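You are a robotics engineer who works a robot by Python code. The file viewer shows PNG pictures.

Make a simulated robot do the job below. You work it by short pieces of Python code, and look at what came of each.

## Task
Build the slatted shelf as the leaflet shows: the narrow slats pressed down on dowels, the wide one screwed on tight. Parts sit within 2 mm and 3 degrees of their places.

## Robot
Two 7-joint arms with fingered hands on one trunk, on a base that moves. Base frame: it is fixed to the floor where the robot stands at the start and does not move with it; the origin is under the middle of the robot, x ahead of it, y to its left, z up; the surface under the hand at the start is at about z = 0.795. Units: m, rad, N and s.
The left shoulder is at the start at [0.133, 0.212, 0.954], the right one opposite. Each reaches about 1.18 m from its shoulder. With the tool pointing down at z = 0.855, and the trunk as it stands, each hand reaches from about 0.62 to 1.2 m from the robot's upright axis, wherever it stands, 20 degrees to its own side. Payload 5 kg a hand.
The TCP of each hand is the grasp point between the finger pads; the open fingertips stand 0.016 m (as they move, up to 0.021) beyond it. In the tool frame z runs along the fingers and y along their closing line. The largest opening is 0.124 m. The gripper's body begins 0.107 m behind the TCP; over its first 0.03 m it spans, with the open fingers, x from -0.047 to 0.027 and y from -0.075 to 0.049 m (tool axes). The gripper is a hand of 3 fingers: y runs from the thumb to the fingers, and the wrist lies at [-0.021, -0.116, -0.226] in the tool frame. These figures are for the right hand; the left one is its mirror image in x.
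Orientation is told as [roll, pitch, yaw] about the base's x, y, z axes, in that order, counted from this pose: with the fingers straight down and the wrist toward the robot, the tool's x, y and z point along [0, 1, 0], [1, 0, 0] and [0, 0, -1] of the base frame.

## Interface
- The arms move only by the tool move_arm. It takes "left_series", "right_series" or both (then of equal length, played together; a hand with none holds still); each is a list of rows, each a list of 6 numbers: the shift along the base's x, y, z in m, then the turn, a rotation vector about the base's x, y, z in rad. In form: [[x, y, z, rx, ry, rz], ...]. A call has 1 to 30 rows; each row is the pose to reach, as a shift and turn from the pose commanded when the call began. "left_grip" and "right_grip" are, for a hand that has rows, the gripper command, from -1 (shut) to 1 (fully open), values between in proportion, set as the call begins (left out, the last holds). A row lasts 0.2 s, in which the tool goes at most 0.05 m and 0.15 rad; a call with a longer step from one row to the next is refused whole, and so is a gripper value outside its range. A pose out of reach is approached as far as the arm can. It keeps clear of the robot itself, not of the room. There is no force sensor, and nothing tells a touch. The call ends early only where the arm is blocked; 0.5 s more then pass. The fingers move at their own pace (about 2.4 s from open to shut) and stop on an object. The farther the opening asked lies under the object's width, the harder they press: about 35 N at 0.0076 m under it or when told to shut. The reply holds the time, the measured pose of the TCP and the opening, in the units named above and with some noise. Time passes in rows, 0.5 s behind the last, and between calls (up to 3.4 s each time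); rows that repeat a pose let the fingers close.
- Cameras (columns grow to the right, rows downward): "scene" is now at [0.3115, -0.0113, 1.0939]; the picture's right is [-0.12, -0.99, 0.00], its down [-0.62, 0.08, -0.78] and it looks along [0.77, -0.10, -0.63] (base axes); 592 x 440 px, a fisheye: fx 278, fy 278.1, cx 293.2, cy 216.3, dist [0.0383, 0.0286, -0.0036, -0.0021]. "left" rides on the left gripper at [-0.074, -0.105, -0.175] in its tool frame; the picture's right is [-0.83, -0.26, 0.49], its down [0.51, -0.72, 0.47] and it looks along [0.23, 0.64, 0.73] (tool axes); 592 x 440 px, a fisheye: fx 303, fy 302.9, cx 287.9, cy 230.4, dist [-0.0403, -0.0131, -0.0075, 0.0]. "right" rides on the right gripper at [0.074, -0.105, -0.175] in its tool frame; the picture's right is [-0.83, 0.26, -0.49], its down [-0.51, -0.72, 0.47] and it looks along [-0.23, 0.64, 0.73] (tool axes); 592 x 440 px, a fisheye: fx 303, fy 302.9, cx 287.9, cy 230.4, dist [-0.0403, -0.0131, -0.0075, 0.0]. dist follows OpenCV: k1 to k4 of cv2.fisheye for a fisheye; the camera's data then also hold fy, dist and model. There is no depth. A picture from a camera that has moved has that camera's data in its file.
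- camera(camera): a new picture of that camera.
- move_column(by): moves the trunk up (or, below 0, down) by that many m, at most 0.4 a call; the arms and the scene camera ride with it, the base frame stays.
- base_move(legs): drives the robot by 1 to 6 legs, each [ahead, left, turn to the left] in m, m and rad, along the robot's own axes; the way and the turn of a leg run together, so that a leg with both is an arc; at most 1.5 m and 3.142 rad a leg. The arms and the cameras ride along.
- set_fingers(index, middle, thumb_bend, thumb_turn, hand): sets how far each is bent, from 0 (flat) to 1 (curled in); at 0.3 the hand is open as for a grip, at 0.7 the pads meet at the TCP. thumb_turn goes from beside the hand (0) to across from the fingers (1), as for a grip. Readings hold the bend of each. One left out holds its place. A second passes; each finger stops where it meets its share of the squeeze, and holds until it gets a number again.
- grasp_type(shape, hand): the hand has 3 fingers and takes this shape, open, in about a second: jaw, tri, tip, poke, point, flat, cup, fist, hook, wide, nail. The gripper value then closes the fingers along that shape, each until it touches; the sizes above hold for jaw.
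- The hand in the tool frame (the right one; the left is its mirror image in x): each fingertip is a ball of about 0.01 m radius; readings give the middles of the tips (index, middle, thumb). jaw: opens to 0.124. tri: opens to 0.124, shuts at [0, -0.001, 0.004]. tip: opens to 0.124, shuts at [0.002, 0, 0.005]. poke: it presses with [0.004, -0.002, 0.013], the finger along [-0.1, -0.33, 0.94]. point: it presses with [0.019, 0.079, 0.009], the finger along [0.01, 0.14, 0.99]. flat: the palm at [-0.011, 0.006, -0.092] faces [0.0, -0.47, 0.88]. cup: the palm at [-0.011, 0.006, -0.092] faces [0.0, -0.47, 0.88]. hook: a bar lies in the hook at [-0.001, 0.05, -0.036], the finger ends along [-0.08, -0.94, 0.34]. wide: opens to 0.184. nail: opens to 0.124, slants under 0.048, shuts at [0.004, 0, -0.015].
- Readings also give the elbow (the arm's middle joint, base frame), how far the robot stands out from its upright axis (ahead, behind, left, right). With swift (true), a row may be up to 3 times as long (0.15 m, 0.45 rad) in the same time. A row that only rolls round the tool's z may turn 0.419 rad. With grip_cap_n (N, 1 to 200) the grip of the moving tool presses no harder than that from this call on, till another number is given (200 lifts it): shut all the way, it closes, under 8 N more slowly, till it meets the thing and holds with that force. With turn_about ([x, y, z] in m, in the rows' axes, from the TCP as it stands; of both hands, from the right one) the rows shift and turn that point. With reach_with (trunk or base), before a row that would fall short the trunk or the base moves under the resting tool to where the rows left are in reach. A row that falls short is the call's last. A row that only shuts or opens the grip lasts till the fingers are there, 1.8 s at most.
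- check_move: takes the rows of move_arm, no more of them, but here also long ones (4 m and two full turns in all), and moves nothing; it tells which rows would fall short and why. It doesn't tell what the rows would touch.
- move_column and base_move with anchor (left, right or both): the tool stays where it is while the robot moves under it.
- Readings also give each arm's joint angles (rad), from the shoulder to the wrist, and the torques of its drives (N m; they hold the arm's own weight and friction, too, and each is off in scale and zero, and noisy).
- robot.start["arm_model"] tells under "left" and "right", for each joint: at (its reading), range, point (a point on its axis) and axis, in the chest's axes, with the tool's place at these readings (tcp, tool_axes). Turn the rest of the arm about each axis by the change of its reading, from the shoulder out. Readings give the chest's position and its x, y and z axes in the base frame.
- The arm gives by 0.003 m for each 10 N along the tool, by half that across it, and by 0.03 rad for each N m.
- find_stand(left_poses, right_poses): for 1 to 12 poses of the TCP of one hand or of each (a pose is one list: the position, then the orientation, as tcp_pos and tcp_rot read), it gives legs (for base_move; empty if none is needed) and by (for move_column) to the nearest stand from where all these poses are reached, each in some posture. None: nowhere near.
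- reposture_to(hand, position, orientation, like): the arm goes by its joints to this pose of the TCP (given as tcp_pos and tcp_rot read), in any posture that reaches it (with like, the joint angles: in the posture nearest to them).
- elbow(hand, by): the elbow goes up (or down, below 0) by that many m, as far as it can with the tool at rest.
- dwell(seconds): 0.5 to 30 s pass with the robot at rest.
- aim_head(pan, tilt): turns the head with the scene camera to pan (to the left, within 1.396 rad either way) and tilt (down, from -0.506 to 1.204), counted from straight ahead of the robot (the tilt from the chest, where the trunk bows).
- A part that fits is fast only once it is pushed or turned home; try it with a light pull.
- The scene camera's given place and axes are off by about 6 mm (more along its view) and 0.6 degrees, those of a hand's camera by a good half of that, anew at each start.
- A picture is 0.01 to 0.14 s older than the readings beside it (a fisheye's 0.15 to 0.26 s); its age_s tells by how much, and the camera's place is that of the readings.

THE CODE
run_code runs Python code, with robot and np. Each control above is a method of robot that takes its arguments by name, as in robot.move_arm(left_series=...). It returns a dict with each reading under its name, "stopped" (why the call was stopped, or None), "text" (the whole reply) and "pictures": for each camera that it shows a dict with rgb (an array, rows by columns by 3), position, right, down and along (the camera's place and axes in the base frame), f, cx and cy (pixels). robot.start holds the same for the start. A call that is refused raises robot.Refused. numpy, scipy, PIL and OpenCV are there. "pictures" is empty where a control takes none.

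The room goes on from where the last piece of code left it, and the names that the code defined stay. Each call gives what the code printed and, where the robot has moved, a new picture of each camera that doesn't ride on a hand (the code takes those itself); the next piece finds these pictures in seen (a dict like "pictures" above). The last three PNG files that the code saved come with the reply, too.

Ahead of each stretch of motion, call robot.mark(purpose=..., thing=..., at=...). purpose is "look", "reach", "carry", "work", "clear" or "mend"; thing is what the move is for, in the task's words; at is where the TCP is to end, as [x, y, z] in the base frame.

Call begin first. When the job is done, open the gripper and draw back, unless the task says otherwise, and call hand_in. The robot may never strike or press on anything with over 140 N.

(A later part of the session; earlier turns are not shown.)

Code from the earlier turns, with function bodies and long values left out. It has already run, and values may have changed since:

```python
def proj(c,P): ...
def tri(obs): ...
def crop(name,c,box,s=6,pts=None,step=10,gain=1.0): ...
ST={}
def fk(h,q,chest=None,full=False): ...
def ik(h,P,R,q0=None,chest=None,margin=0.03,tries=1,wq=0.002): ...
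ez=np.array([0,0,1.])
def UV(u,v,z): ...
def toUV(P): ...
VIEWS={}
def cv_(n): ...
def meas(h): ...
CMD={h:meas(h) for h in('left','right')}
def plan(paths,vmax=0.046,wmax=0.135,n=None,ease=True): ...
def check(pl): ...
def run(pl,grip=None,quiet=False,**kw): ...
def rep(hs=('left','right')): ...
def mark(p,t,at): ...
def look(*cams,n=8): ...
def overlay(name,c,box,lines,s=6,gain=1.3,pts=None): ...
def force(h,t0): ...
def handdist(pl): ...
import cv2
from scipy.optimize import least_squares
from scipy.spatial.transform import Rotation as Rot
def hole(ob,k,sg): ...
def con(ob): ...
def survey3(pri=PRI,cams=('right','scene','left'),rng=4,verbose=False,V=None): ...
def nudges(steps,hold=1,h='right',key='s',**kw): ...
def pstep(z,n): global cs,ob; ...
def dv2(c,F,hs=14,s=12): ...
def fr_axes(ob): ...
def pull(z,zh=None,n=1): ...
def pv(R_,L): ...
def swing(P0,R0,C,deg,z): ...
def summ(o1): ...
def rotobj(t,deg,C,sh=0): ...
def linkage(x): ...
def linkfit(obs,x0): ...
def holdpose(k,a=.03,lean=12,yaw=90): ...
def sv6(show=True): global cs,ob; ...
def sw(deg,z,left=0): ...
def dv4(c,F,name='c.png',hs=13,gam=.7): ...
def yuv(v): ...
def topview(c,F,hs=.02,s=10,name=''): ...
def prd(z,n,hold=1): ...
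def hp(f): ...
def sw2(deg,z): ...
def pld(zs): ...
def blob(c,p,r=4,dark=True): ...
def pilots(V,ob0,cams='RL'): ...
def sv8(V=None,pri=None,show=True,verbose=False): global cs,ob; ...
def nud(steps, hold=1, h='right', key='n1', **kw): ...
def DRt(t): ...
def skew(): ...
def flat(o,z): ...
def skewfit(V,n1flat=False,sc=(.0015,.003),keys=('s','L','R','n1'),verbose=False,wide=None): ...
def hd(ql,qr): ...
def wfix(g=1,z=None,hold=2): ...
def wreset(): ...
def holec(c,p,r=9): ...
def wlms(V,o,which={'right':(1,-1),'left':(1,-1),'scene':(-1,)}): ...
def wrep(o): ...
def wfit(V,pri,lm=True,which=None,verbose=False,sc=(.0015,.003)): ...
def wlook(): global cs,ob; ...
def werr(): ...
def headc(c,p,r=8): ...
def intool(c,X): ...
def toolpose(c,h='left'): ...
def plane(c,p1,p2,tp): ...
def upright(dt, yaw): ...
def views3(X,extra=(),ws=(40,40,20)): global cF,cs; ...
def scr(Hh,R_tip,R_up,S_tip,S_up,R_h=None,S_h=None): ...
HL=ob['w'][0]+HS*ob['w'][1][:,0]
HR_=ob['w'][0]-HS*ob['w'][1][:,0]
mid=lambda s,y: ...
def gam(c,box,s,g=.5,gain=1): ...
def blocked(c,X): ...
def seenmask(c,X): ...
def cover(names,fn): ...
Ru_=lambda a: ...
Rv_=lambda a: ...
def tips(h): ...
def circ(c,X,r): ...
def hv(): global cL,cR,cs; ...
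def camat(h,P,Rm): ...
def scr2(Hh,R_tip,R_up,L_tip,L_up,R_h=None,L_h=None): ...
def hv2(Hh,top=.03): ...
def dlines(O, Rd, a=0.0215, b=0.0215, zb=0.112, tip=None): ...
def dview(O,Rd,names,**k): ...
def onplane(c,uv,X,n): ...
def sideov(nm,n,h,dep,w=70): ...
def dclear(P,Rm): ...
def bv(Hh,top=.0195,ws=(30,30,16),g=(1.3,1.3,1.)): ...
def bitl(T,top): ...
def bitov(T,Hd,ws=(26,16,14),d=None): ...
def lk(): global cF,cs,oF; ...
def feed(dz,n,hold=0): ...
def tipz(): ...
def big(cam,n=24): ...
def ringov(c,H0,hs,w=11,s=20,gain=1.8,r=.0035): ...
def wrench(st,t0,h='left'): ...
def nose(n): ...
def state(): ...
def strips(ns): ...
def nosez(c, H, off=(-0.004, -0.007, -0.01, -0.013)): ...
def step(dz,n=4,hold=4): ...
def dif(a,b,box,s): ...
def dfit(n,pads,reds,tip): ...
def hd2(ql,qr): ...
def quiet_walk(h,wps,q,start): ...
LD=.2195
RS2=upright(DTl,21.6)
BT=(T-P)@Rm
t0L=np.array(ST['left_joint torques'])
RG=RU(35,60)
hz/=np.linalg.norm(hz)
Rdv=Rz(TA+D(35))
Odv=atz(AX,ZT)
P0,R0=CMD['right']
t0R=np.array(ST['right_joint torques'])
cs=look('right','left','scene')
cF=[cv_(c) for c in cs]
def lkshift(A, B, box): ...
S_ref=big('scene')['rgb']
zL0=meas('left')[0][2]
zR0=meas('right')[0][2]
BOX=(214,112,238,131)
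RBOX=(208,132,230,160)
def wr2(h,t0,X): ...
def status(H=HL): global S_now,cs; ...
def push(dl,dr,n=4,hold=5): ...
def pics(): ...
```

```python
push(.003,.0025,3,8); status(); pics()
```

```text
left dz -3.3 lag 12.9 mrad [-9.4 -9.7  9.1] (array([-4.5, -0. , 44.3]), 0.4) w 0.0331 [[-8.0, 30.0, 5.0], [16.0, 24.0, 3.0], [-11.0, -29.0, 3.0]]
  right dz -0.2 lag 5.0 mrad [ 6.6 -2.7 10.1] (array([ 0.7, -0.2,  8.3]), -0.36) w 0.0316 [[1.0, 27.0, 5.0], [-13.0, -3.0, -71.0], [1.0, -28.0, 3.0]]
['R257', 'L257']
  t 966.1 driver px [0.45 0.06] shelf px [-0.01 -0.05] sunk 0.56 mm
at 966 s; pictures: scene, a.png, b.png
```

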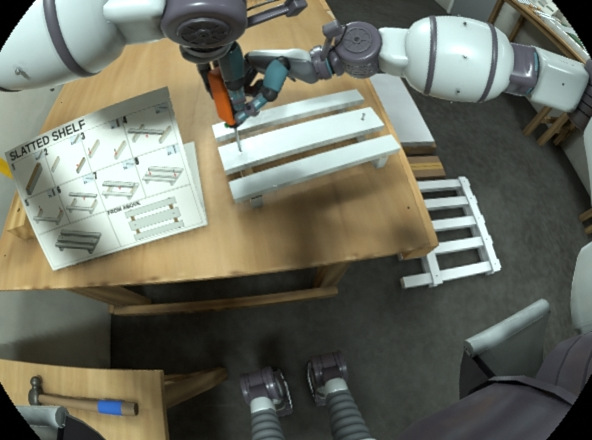

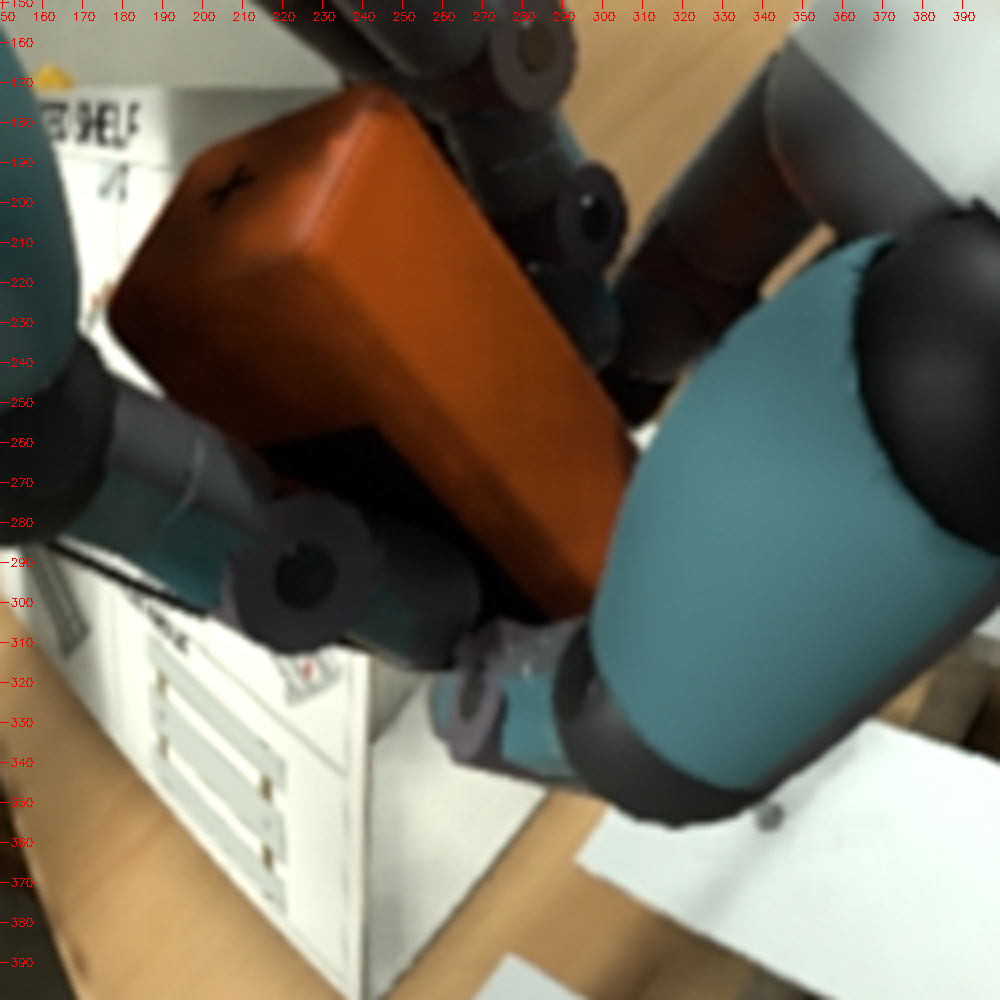

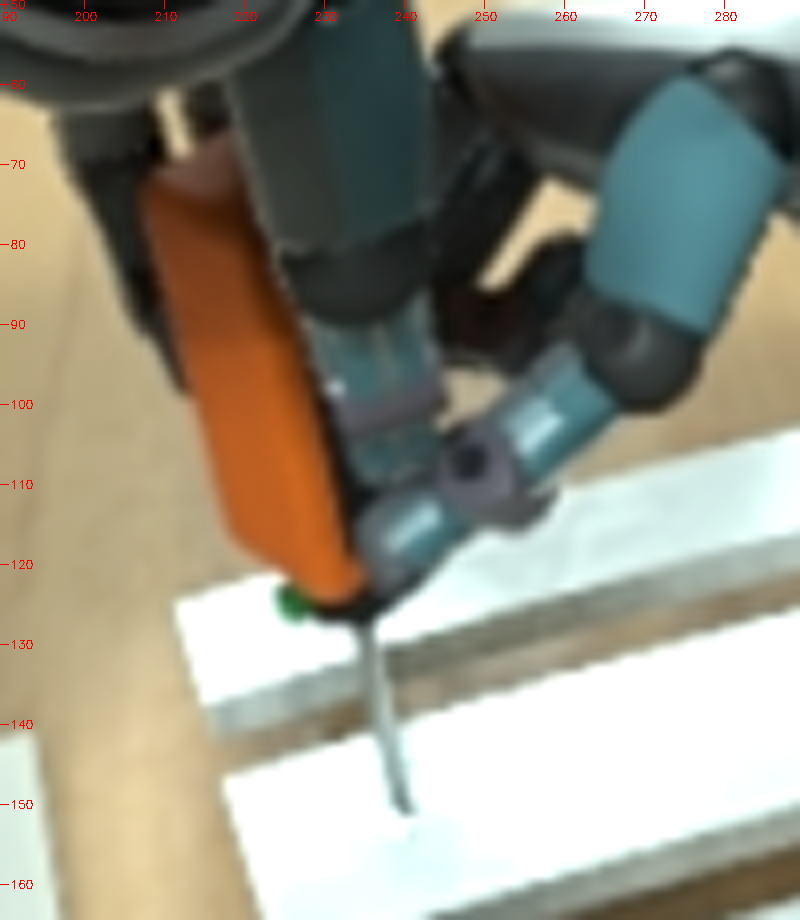

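```python
HeadR=HR_+ez*.0195; PsR=HeadR+ez*.012-RS2@BT
def mask_hit(px): return px[1]<372 and px[0]>243
yd=RG[:,1]
for back,dy,dz in[(.05,0,0),(.07,.02,0),(.07,.035,0),(.09,.03,.0),(.07,.03,.02),(.09,.02,.03)]:
    Pr_=HeadR+ez*(LD-.002-.092)-RG[:,2]*.005-hz*back+yd*dy+ez*dz; c=camat('right',Pr_,RG); q,e=ik('right',Pr_,RG); ql,_=ik('left',PsR,RS2)
    print(back,dy,dz,np.round(proj(c,np.array([HR_,HeadR,HeadR+ez*.012]))).tolist(),np.round(q,2),'e%.1f'%(e*1e3),hd(ql,q),hd2(ql,q))
```

```text
0.05 0 0 [[309.0, 360.0], [301.0, 354.0], [297.0, 350.0]] [ 1.92  1.29 -1.61  1.52  2.74 -1.07 -0.34] e0.0 9 fing/fing ['92 fing/hand', '106 thumb/hand']
0.07 0.02 0 [[290.0, 374.0], [282.0, 368.0], [276.0, 364.0]] [ 1.91  1.23 -1.59  1.42  2.74 -1.12 -0.34] e0.0 27 fing/fing ['105 fing/hand', '127 cam/cam']
0.07 0.035 0 [[286.0, 385.0], [278.0, 380.0], [272.0, 377.0]] [ 1.91  1.2  -1.58  1.4   2.74 -1.12 -0.34] e0.0 31 fing/fing ['103 fing/hand', '129 hand/thumb']
0.09 0.03 0.0 [[273.0, 379.0], [265.0, 374.0], [259.0, 370.0]] [ 1.91  1.2  -1.57  1.34  2.74 -1.16 -0.35] e0.0 46 fing/fing ['123 fing/hand', '139 hand/thumb']
0.07 0.03 0.02 [[295.0, 386.0], [288.0, 381.0], [283.0, 378.0]] [ 1.94  1.22 -1.58  1.42  2.73 -1.12 -0.31] e0.0 20 fing/fing ['104 fing/hand', '111 hand/thumb']
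0.09 0.02 0.03 [[287.0, 380.0], [280.0, 375.0], [275.0, 372.0]] [ 1.95  1.23 -1.58  1.37  2.73 -1.17 -0.31] e0.0 33 fing/fing ['114 hand/thumb', '119 hand/fing']
at 966 s; pictures: none, as the robot has not moved
```

```python
mark('clear','left screw',meas('left')[0]+ez*.04)
pl={h:[(CMD[h][0]+ez*d*f,CMD[h][1]) for f in(.35,.7,1)] for h,d in(('left',.015),('right',.005))}
run(pl,quiet=True)
run({'right':[CMD['right']]},{'right':2*.060/.124-1},quiet=True); print(ST['right_width'],ST['left_fingertips'])
off=-hz*.07+yd*.035; PoR=HeadR+ez*(LD-.002-.092)-RG[:,2]*.005+off
PL0=CMD['left'][0]; PR0=CMD['right'][0]
wL=[(PL0+ez*.03,RS2),(PL0+ez*.05+(PsR-PL0)*[.25,.25,0],RS2),(PsR+ez*.012+(PL0-PsR)*[.1,.1,0],RS2),(PsR,RS2)]
wR=[(PR0-hz*.045+ez*.008+yd*.005,RG),(PR0+off+ez*.03+(PsR-PL0)*[.25,.25,0],RG),(PoR+ez*.005+(PL0-PsR)*[.1,.1,0],RG),(PoR,RG)]
pl=plan({'left':wL,'right':wR},vmax=.04); print(len(pl['left'])); handdist(pl); check(pl)
print([np.round((b[0]-a[0])@np.array([hz,yd,ez]).T*1e3).tolist() for a,b in zip(pl['left'],pl['right'])])
print([round(((p+R@BT)[2]-.8529)*1e3) for p,R in pl['left']])
```

```text
0.0606 [[-0.0079, 0.0297, 0.0052], [0.0155, 0.0246, 0.0042], [-0.0093, -0.0283, 0.003]]
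11
['-7 fing/fing', '16 fing/fing', '20 fing/fing', '23 fing/fing', '27 fing/thumb', '29 fing/fing', '30 fing/fing', '31 fing/fing', '32 fing/fing', '32 fing/fing', '31 fing/fing']
every row is in reach
left fingertips at the last pose, as now bent (base frame): [[0.76, -0.555, 1.045], [0.755, -0.532, 1.046], [0.703, -0.555, 1.047]]
right fingertips at the last pose, as now bent (base frame): [[0.82, -0.6, 0.998], [0.79, -0.668, 1.018], [0.741, -0.619, 0.998]]
[[-27.0, 3.0, -50.0], [-45.0, 13.0, -65.0], [-50.0, 29.0, -61.0], [-55.0, 41.0, -54.0], [-60.0, 45.0, -54.0], [-63.0, 44.0, -54.0], [-66.0, 42.0, -55.0], [-68.0, 39.0, -55.0], [-71.0, 36.0, -56.0], [-74.0, 35.0, -53.0], [-76.0, 34.0, -50.0]]
[17, 38, 45, 47, 47, 46, 46, 45, 44, 37, 32]
at 969 s; pictures: scene
```

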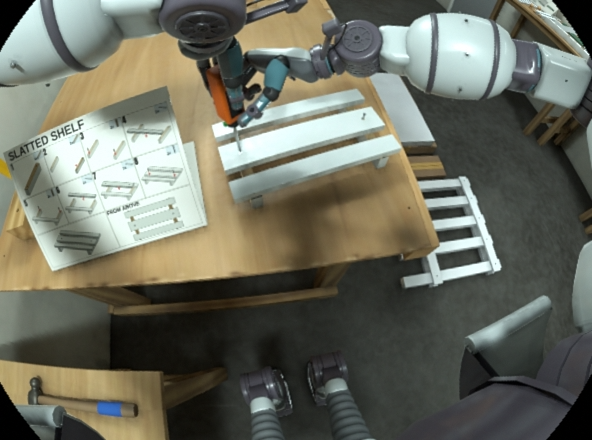

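```python
pL=plan({'left':wL},vmax=.036)['left']; pL=[(PL0+ez*.003,RS2)]+pL
rel0=PR0-PL0; rel1=PoR-PsR; dd=rel1-rel0; n=len(pL); pR=[]
for i,(p,_) in enumerate(pL):
    fb=[.3,.65,.95,1.1][i] if i<4 else 1.1-.1*(i-3)/(n-4); fy=np.clip((i-2)/5,0,1); fz=(i+1)/n
    pR.append((p+rel0+hz*(dd@hz)*fb+yd*(dd@yd)*fy+ez*dd[2]*fz,RG))
pl={'left':pL+[pL[-1]]*2,'right':pR+[pR[-1]]*2}
print([np.round((b[0]-a[0])@np.array([hz,yd,ez]).T*1e3).tolist() for a,b in zip(pl['left'],pl['right'])]); print(max(np.linalg.norm(b[0]-a[0]) for a,b in zip(pR,pR[1:])))
mark('carry','electric screwdriver to the right screw',PsR)
run(pl); lk(); P,Rm=meas('left'); print(toUV(P+Rm@BT-HR_)*1e3); bitov(P+Rm@BT,HeadR,ws=(26,20,16))
```

```text
[[-27.0, -0.0, -35.0], [-52.0, -0.0, -36.0], [-73.0, -0.0, -37.0], [-83.0, 7.0, -39.0], [-83.0, 14.0, -40.0], [-82.0, 21.0, -41.0], [-81.0, 27.0, -42.0], [-80.0, 34.0, -44.0], [-79.0, 34.0, -45.0], [-79.0, 34.0, -46.0], [-78.0, 34.0, -47.0], [-77.0, 34.0, -48.0], [-76.0, 34.0, -50.0], [-76.0, 34.0, -50.0], [-76.0, 34.0, -50.0]]
0.0412701091379289
left t 973.1 uv [ 0.8837 -0.2336  1.0505] rpy [-1.09  0.23 -0.46] err mm [ 1.1 -0.8  0.4] mrad [-3.5 -3.  -1. ] w 0.0321 
   q [ 2.33  -0.103 -1.655  1.583  1.204 -1.672  1.925] elbow uv [0.7196 0.1846 1.3144] tq [58.2   8.12 27.47 -5.53 -1.62 -0.38  0.35]
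right t 973.1 uv [ 0.9549 -0.2723  1.0016] rpy [60.05 -0.06 13.01] err mm [0.4 3.3 1.2] mrad [ 1.2 -0.4  0.1] w 0.0603 
   q [ 1.808  1.208 -1.422  1.415  2.669 -1.124 -0.284] elbow uv [ 0.5531 -0.6114  1.1563] tq [24.1  10.84 14.41  2.14  1.98  0.14 -0.07]
['R258', 'L258', 'S258']
 L [-0.2  0.3  0. ] R [-0.4  0.3  0. ] skew -0.01 0.0321
[ 1.5612 -1.414  31.8884]
at 973 s; pictures: scene, a.png, b.png, c.png
```

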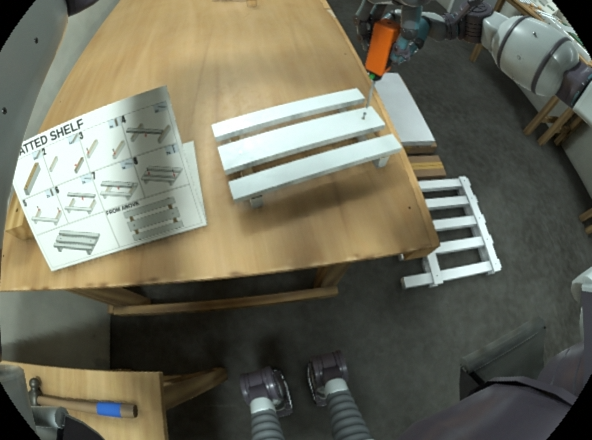

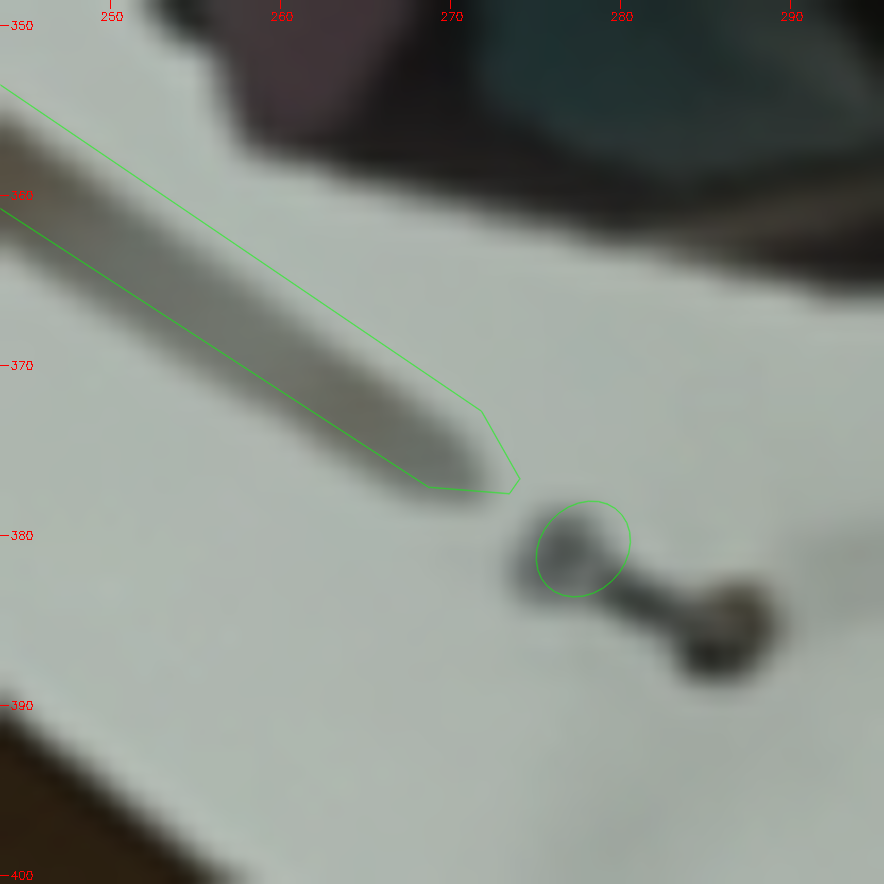

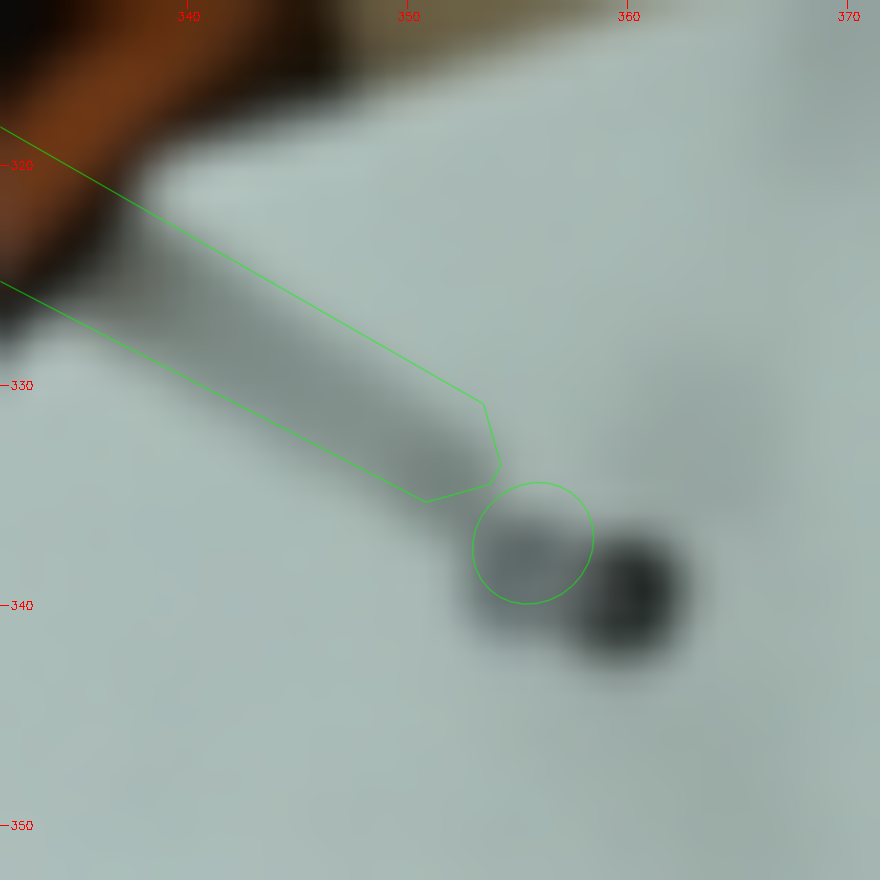

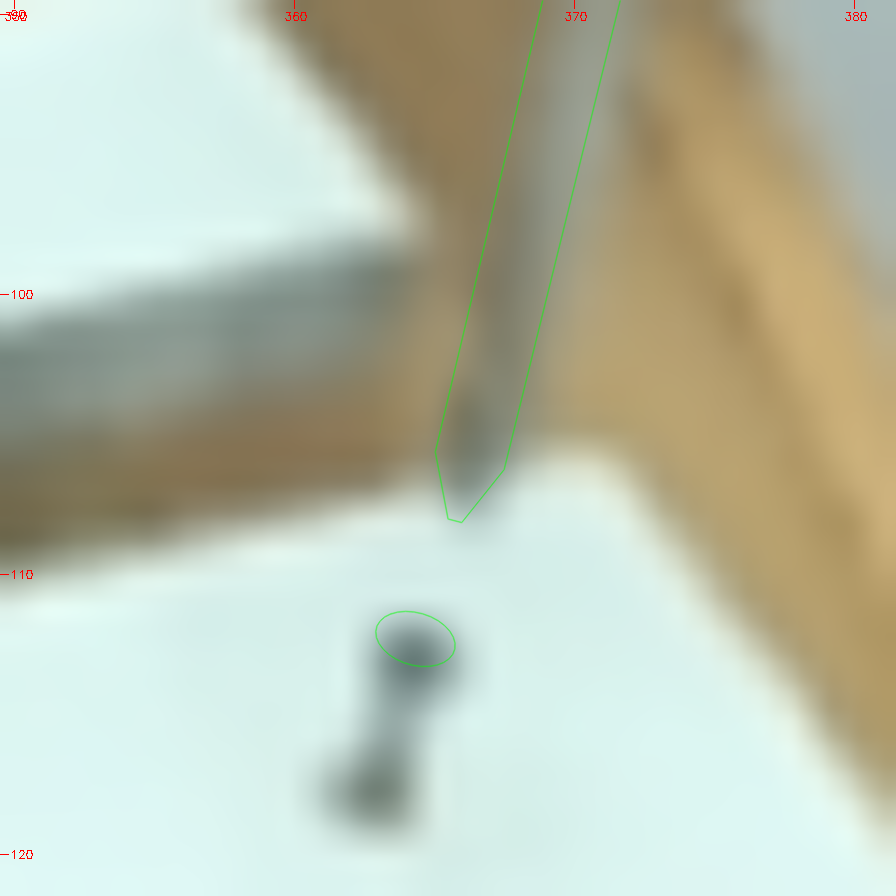

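```python
def t3(a,b,c,H=HR_):
    X,res=tri([(cF[0],np.array(a)),(cF[1],np.array(b))]); 
    print(np.round(toUV(X-H)*1e3,1),res,'scene',np.round(proj(cF[2],X[None])[0]-np.array(c),1)); return X
T=t3((271.8,377.6),(353.1,335.0),(366,108.3)); Hd=t3((276.3,381.3),(355.3,338.7),(364.3,113.1)); H0=t3((286,385.7),(359.8,339.7),(362.7,117.8))
P,Rm=meas('left'); BT=(T-P)@Rm; print(BT); bitov(T,Hd,ws=(26,20,16))
```

```text
[-0.  -1.  33.4] [array([-0. , -0.3]), array([0.2, 0.2])] scene [-0.1 -0.2]
[-1.8  0.6 19.7] [array([0. , 0.1]), array([-0.1, -0.1])] scene [ 0.  -0.3]
[-0.   0.   0.4] [array([0., 0.]), array([-0., -0.])] scene [0.1 0.1]
[ 0.0013 -0.0006  0.1642]
at 973 s; pictures: a.png, b.png, c.png
```

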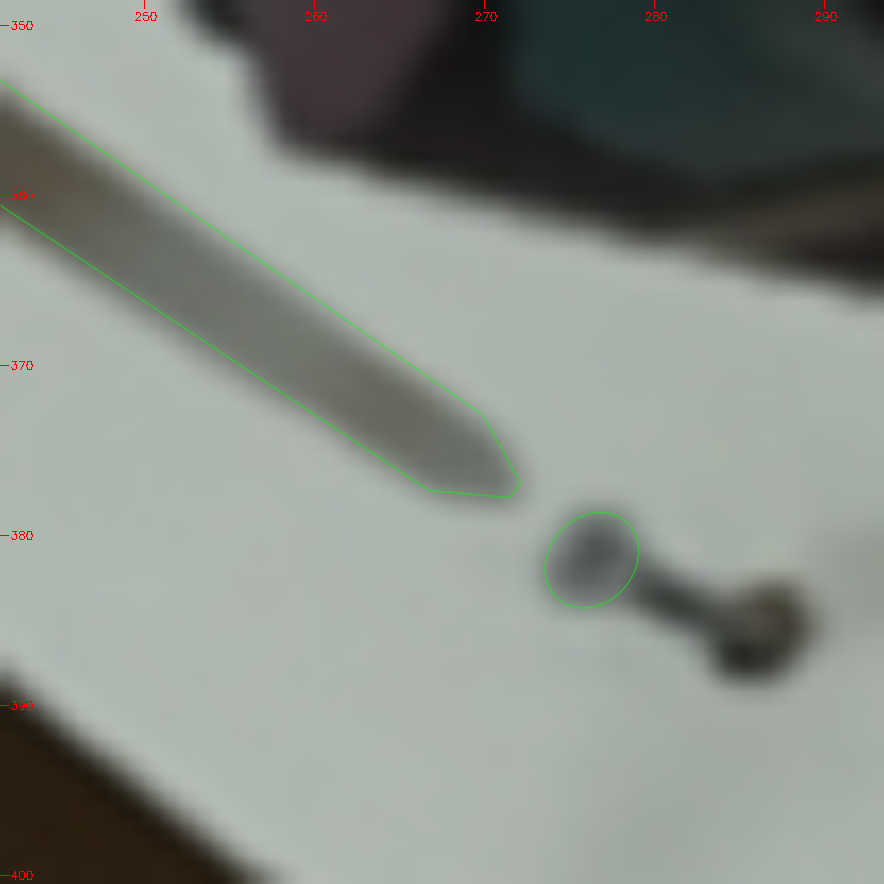

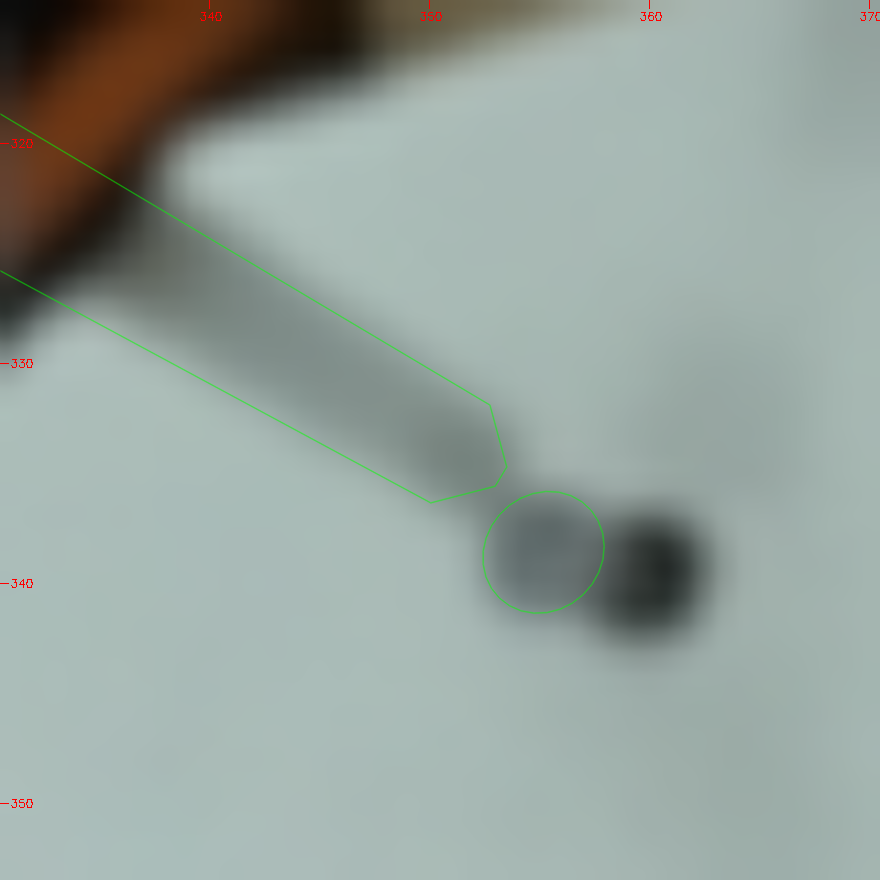

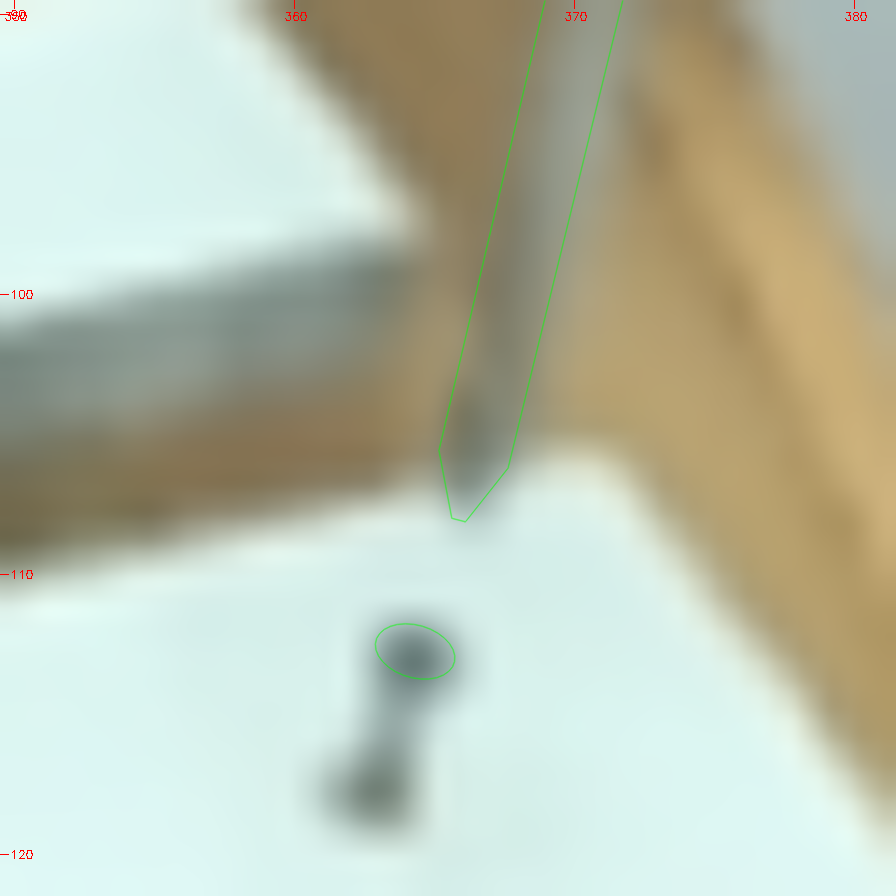

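```python
P0,R0=CMD['left']; dl=Hd-T+ez*.0015
mark('work','right screw (bit set on)',P0+dl)
run({'left':[(P0+dl*np.array(f),R0) for f in([.5,.5,.25],[1,1,.6],[1,1,.9],[1,1,1],[1,1,1],[1,1,1])]})
lk(); P,Rm=meas('left'); print(toUV(P+Rm@BT-HR_)*1e3); bitov(P+Rm@BT,Hd,ws=(20,16,14))
```

```text
left t 974.5 uv [ 0.8794 -0.2313  1.0378] rpy [-1.09  0.23 -0.46] err mm [-1.5 -0.2 -0.1] mrad [-3.5 -3.  -1. ] w 0.0322 
   q [ 2.316 -0.096 -1.665  1.6    1.19  -1.67   1.939] elbow uv [0.7198 0.1865 1.3081] tq [58.35  7.62 27.85 -4.96 -1.69 -0.39  0.36]
['R259', 'L259', 'S259']
 L [-0.1  0.4  0. ] R [-0.6  0.4  0. ] skew -0.01 0.0322
[-4.3582  1.2769 20.7179]
at 975 s; pictures: scene, a.png, b.png, c.png
```

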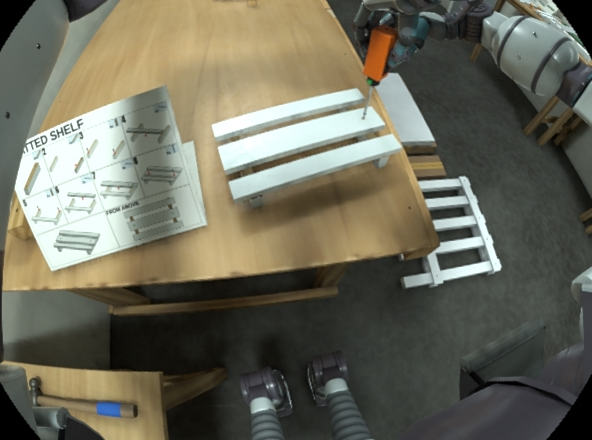

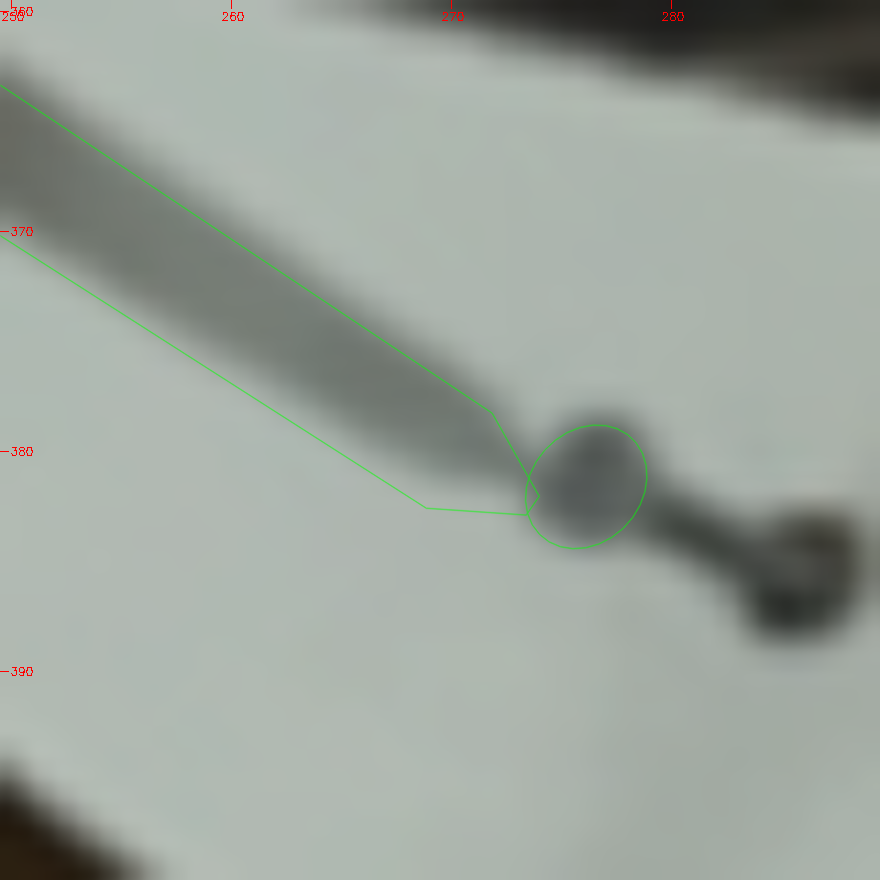

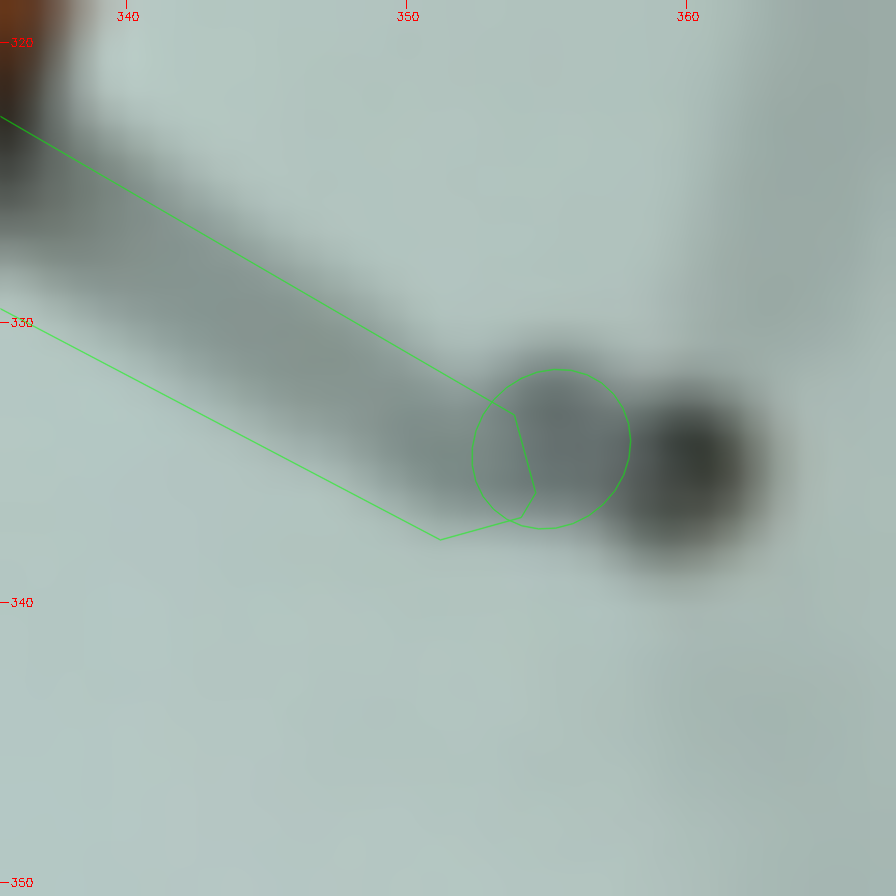

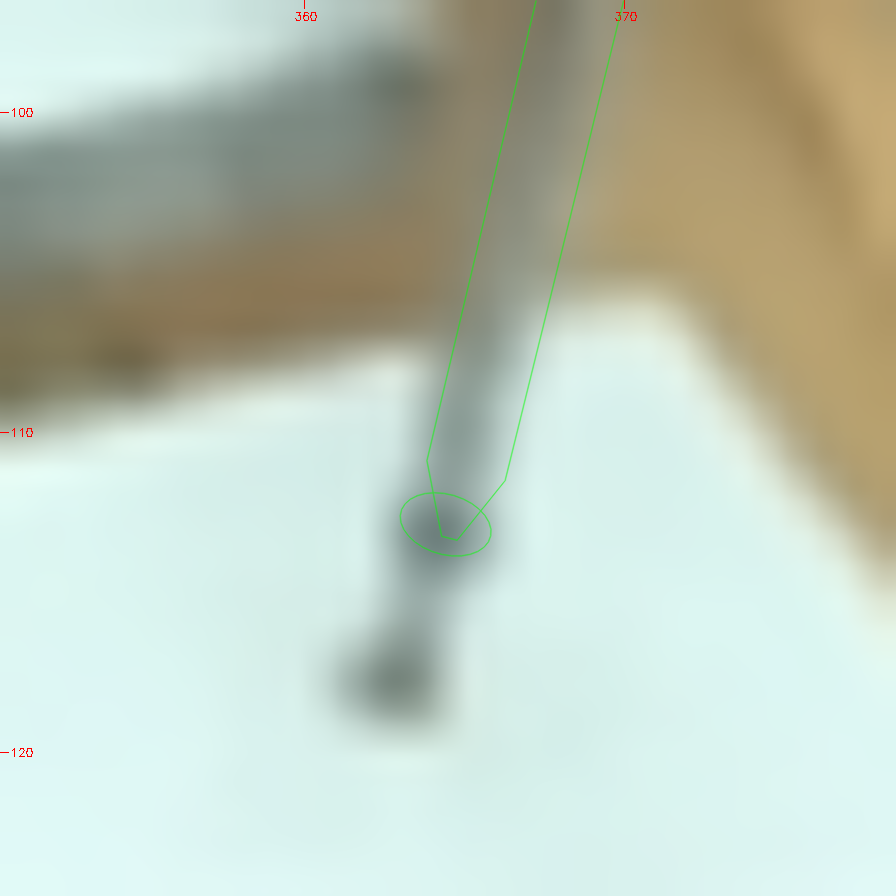

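```python
T=t3((274.0,381.8),(354.0,335.4),(364.2,112.9)); Hd=t3((276.3,381.3),(355.2,334.0),(364.3,113.1))
P,Rm=meas('left'); BT=(T-P)@Rm
P0,R0=CMD['left']; dl=(Hd-T)*[1,1,0]+UV(.0008,0,0)
run({'left':[(P0+dl,R0)]*3})
lk(); P,Rm=meas('left'); print(toUV(P+Rm@BT-HR_)*1e3); bitov(P+Rm@BT,Hd,ws=(20,16,14))
```

```text
[-3.3  1.3 21.6] [array([-0. , -0.2]), array([0.1, 0.1])] scene [ 0.3 -0.1]
[-1.3  0.4 20.3] [array([-0., -0.]), array([0., 0.])] scene [ 0.2 -0.5]
left t 975.2 uv [ 0.8839 -0.2319  1.0379] rpy [-1.09  0.29 -0.46] err mm [ 0.2  0.2 -0. ] mrad [-3.8 -2.1 -1. ] w 0.0322 
   q [ 2.314 -0.098 -1.665  1.592  1.189 -1.667  1.932] elbow uv [0.7185 0.1895 1.3068] tq [58.35  7.68 27.85 -4.69 -1.82 -0.34  0.41]
['R260', 'L260', 'S260']
 L [-0.1  0.4  0. ] R [-0.4  0.4  0. ] skew 0.01 0.0322
[ 1.1103  0.7122 21.6809]
at 975 s; pictures: scene, a.png, b.png, c.png
```

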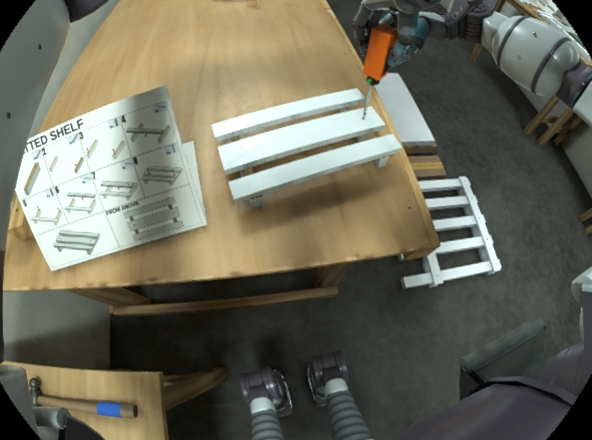

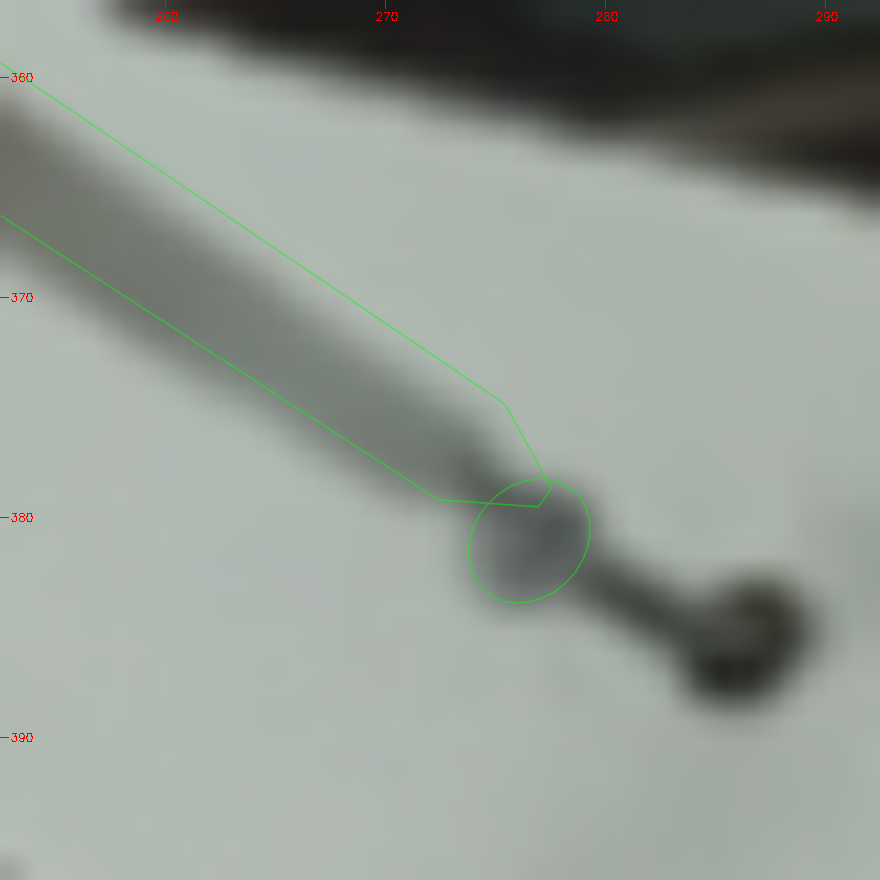

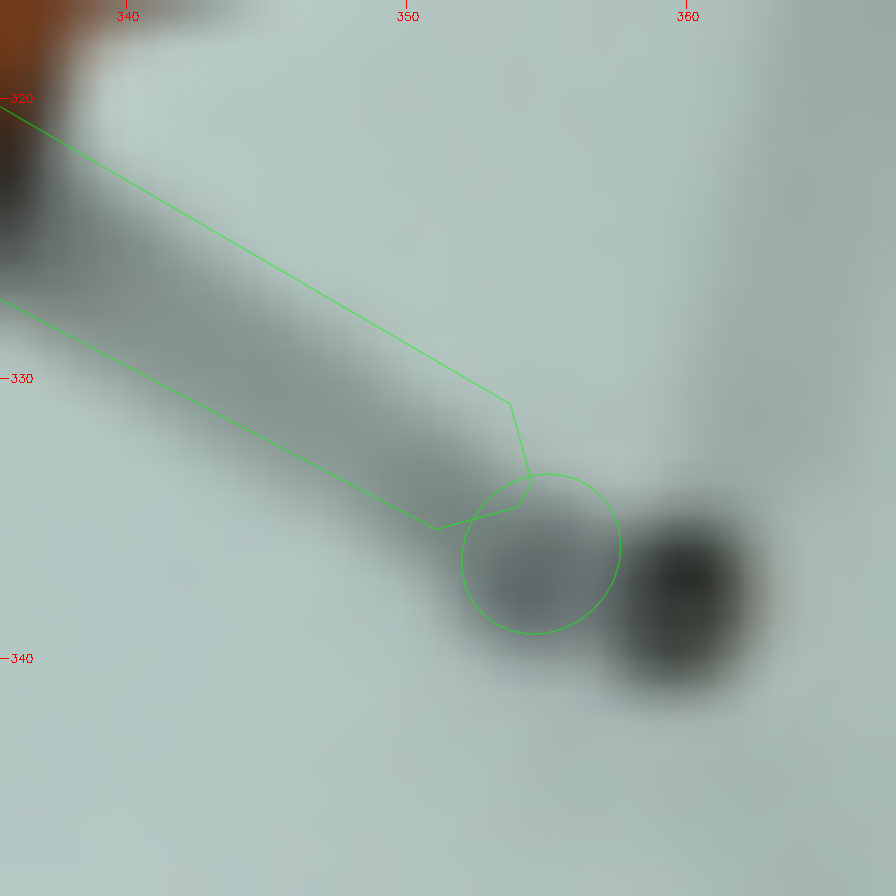

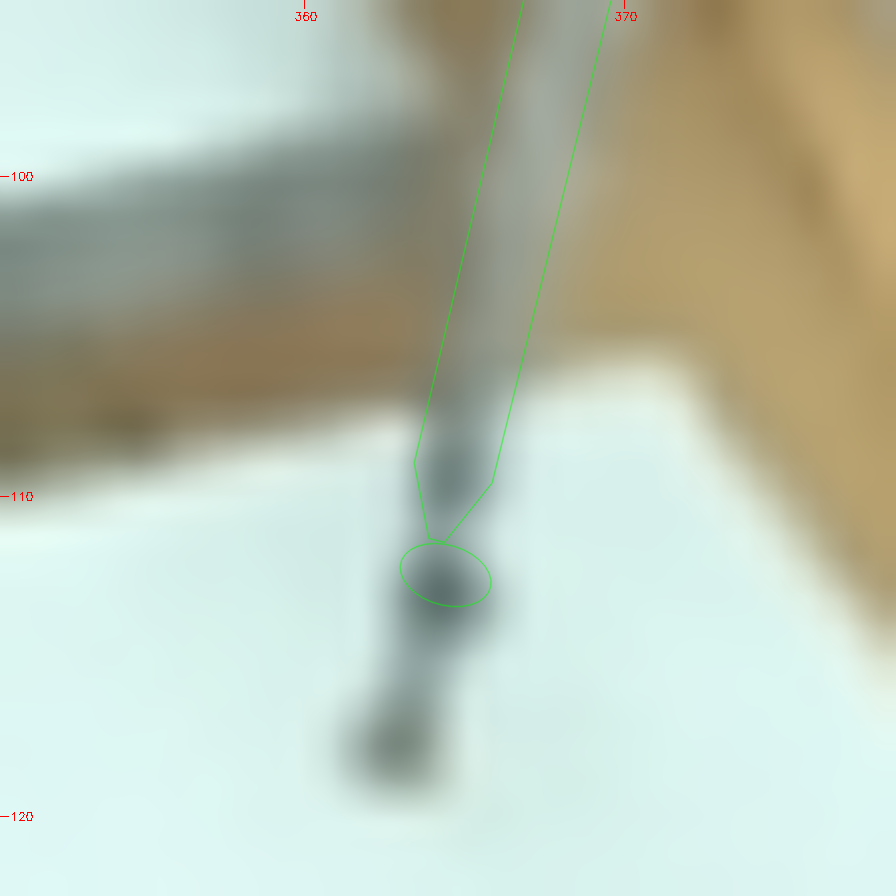

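```python
T=t3((275.3,379.6),(353.6,335.4),(364.4,111.5)); Hd=t3((276.4,381.3),(354.8,337.0),(364.3,113.1))
P,Rm=meas('left'); BT=(T-P)@Rm; t0L=np.array(ST['left_joint torques']); zA=P[2]
P0,R0=CMD['left']
run({'left':[(P0-ez*z,R0) for z in(.002,.004,.006,.007,.007,.007)]}); print(wrench(ST,t0L),(meas('left')[0][2]-zA)*1e3)
lk(); P,Rm=meas('left'); print(toUV(P+Rm@BT-HR_)*1e3); bitov(P+Rm@BT,Hd,ws=(20,16,14))
```

```text
[-0.7  1.  23.2] [array([-0., -0.]), array([0., 0.])] scene [-0.  -0.1]
[-1.8  0.8 19.4] [array([0. , 0.1]), array([-0.1, -0.1])] scene [-0.  -0.2]
left t 976.5 uv [ 0.8834 -0.23    1.0332] rpy [-1.09  0.46 -0.57] err mm [-0.3  2.1  2.3] mrad [-4.9  0.7 -2.9] w 0.0319 
   q [ 2.306 -0.098 -1.669  1.593  1.182 -1.663  1.937] elbow uv [0.7232 0.1891 1.3046] tq [54.69  5.98 24.11 -4.5  -1.07 -0.54  0.2 ]
(array([-0.1, -0.8,  6.9]), np.float64(0.01)) -4.7000000000001485
['R261', 'L261', 'S261']
 L [-0.1  0.3  0. ] R [-0.5  0.3  0. ] skew 0.01 0.0319
[-1.6381  2.6724 18.518 ]
at 977 s; pictures: scene, a.png, b.png, c.png
```

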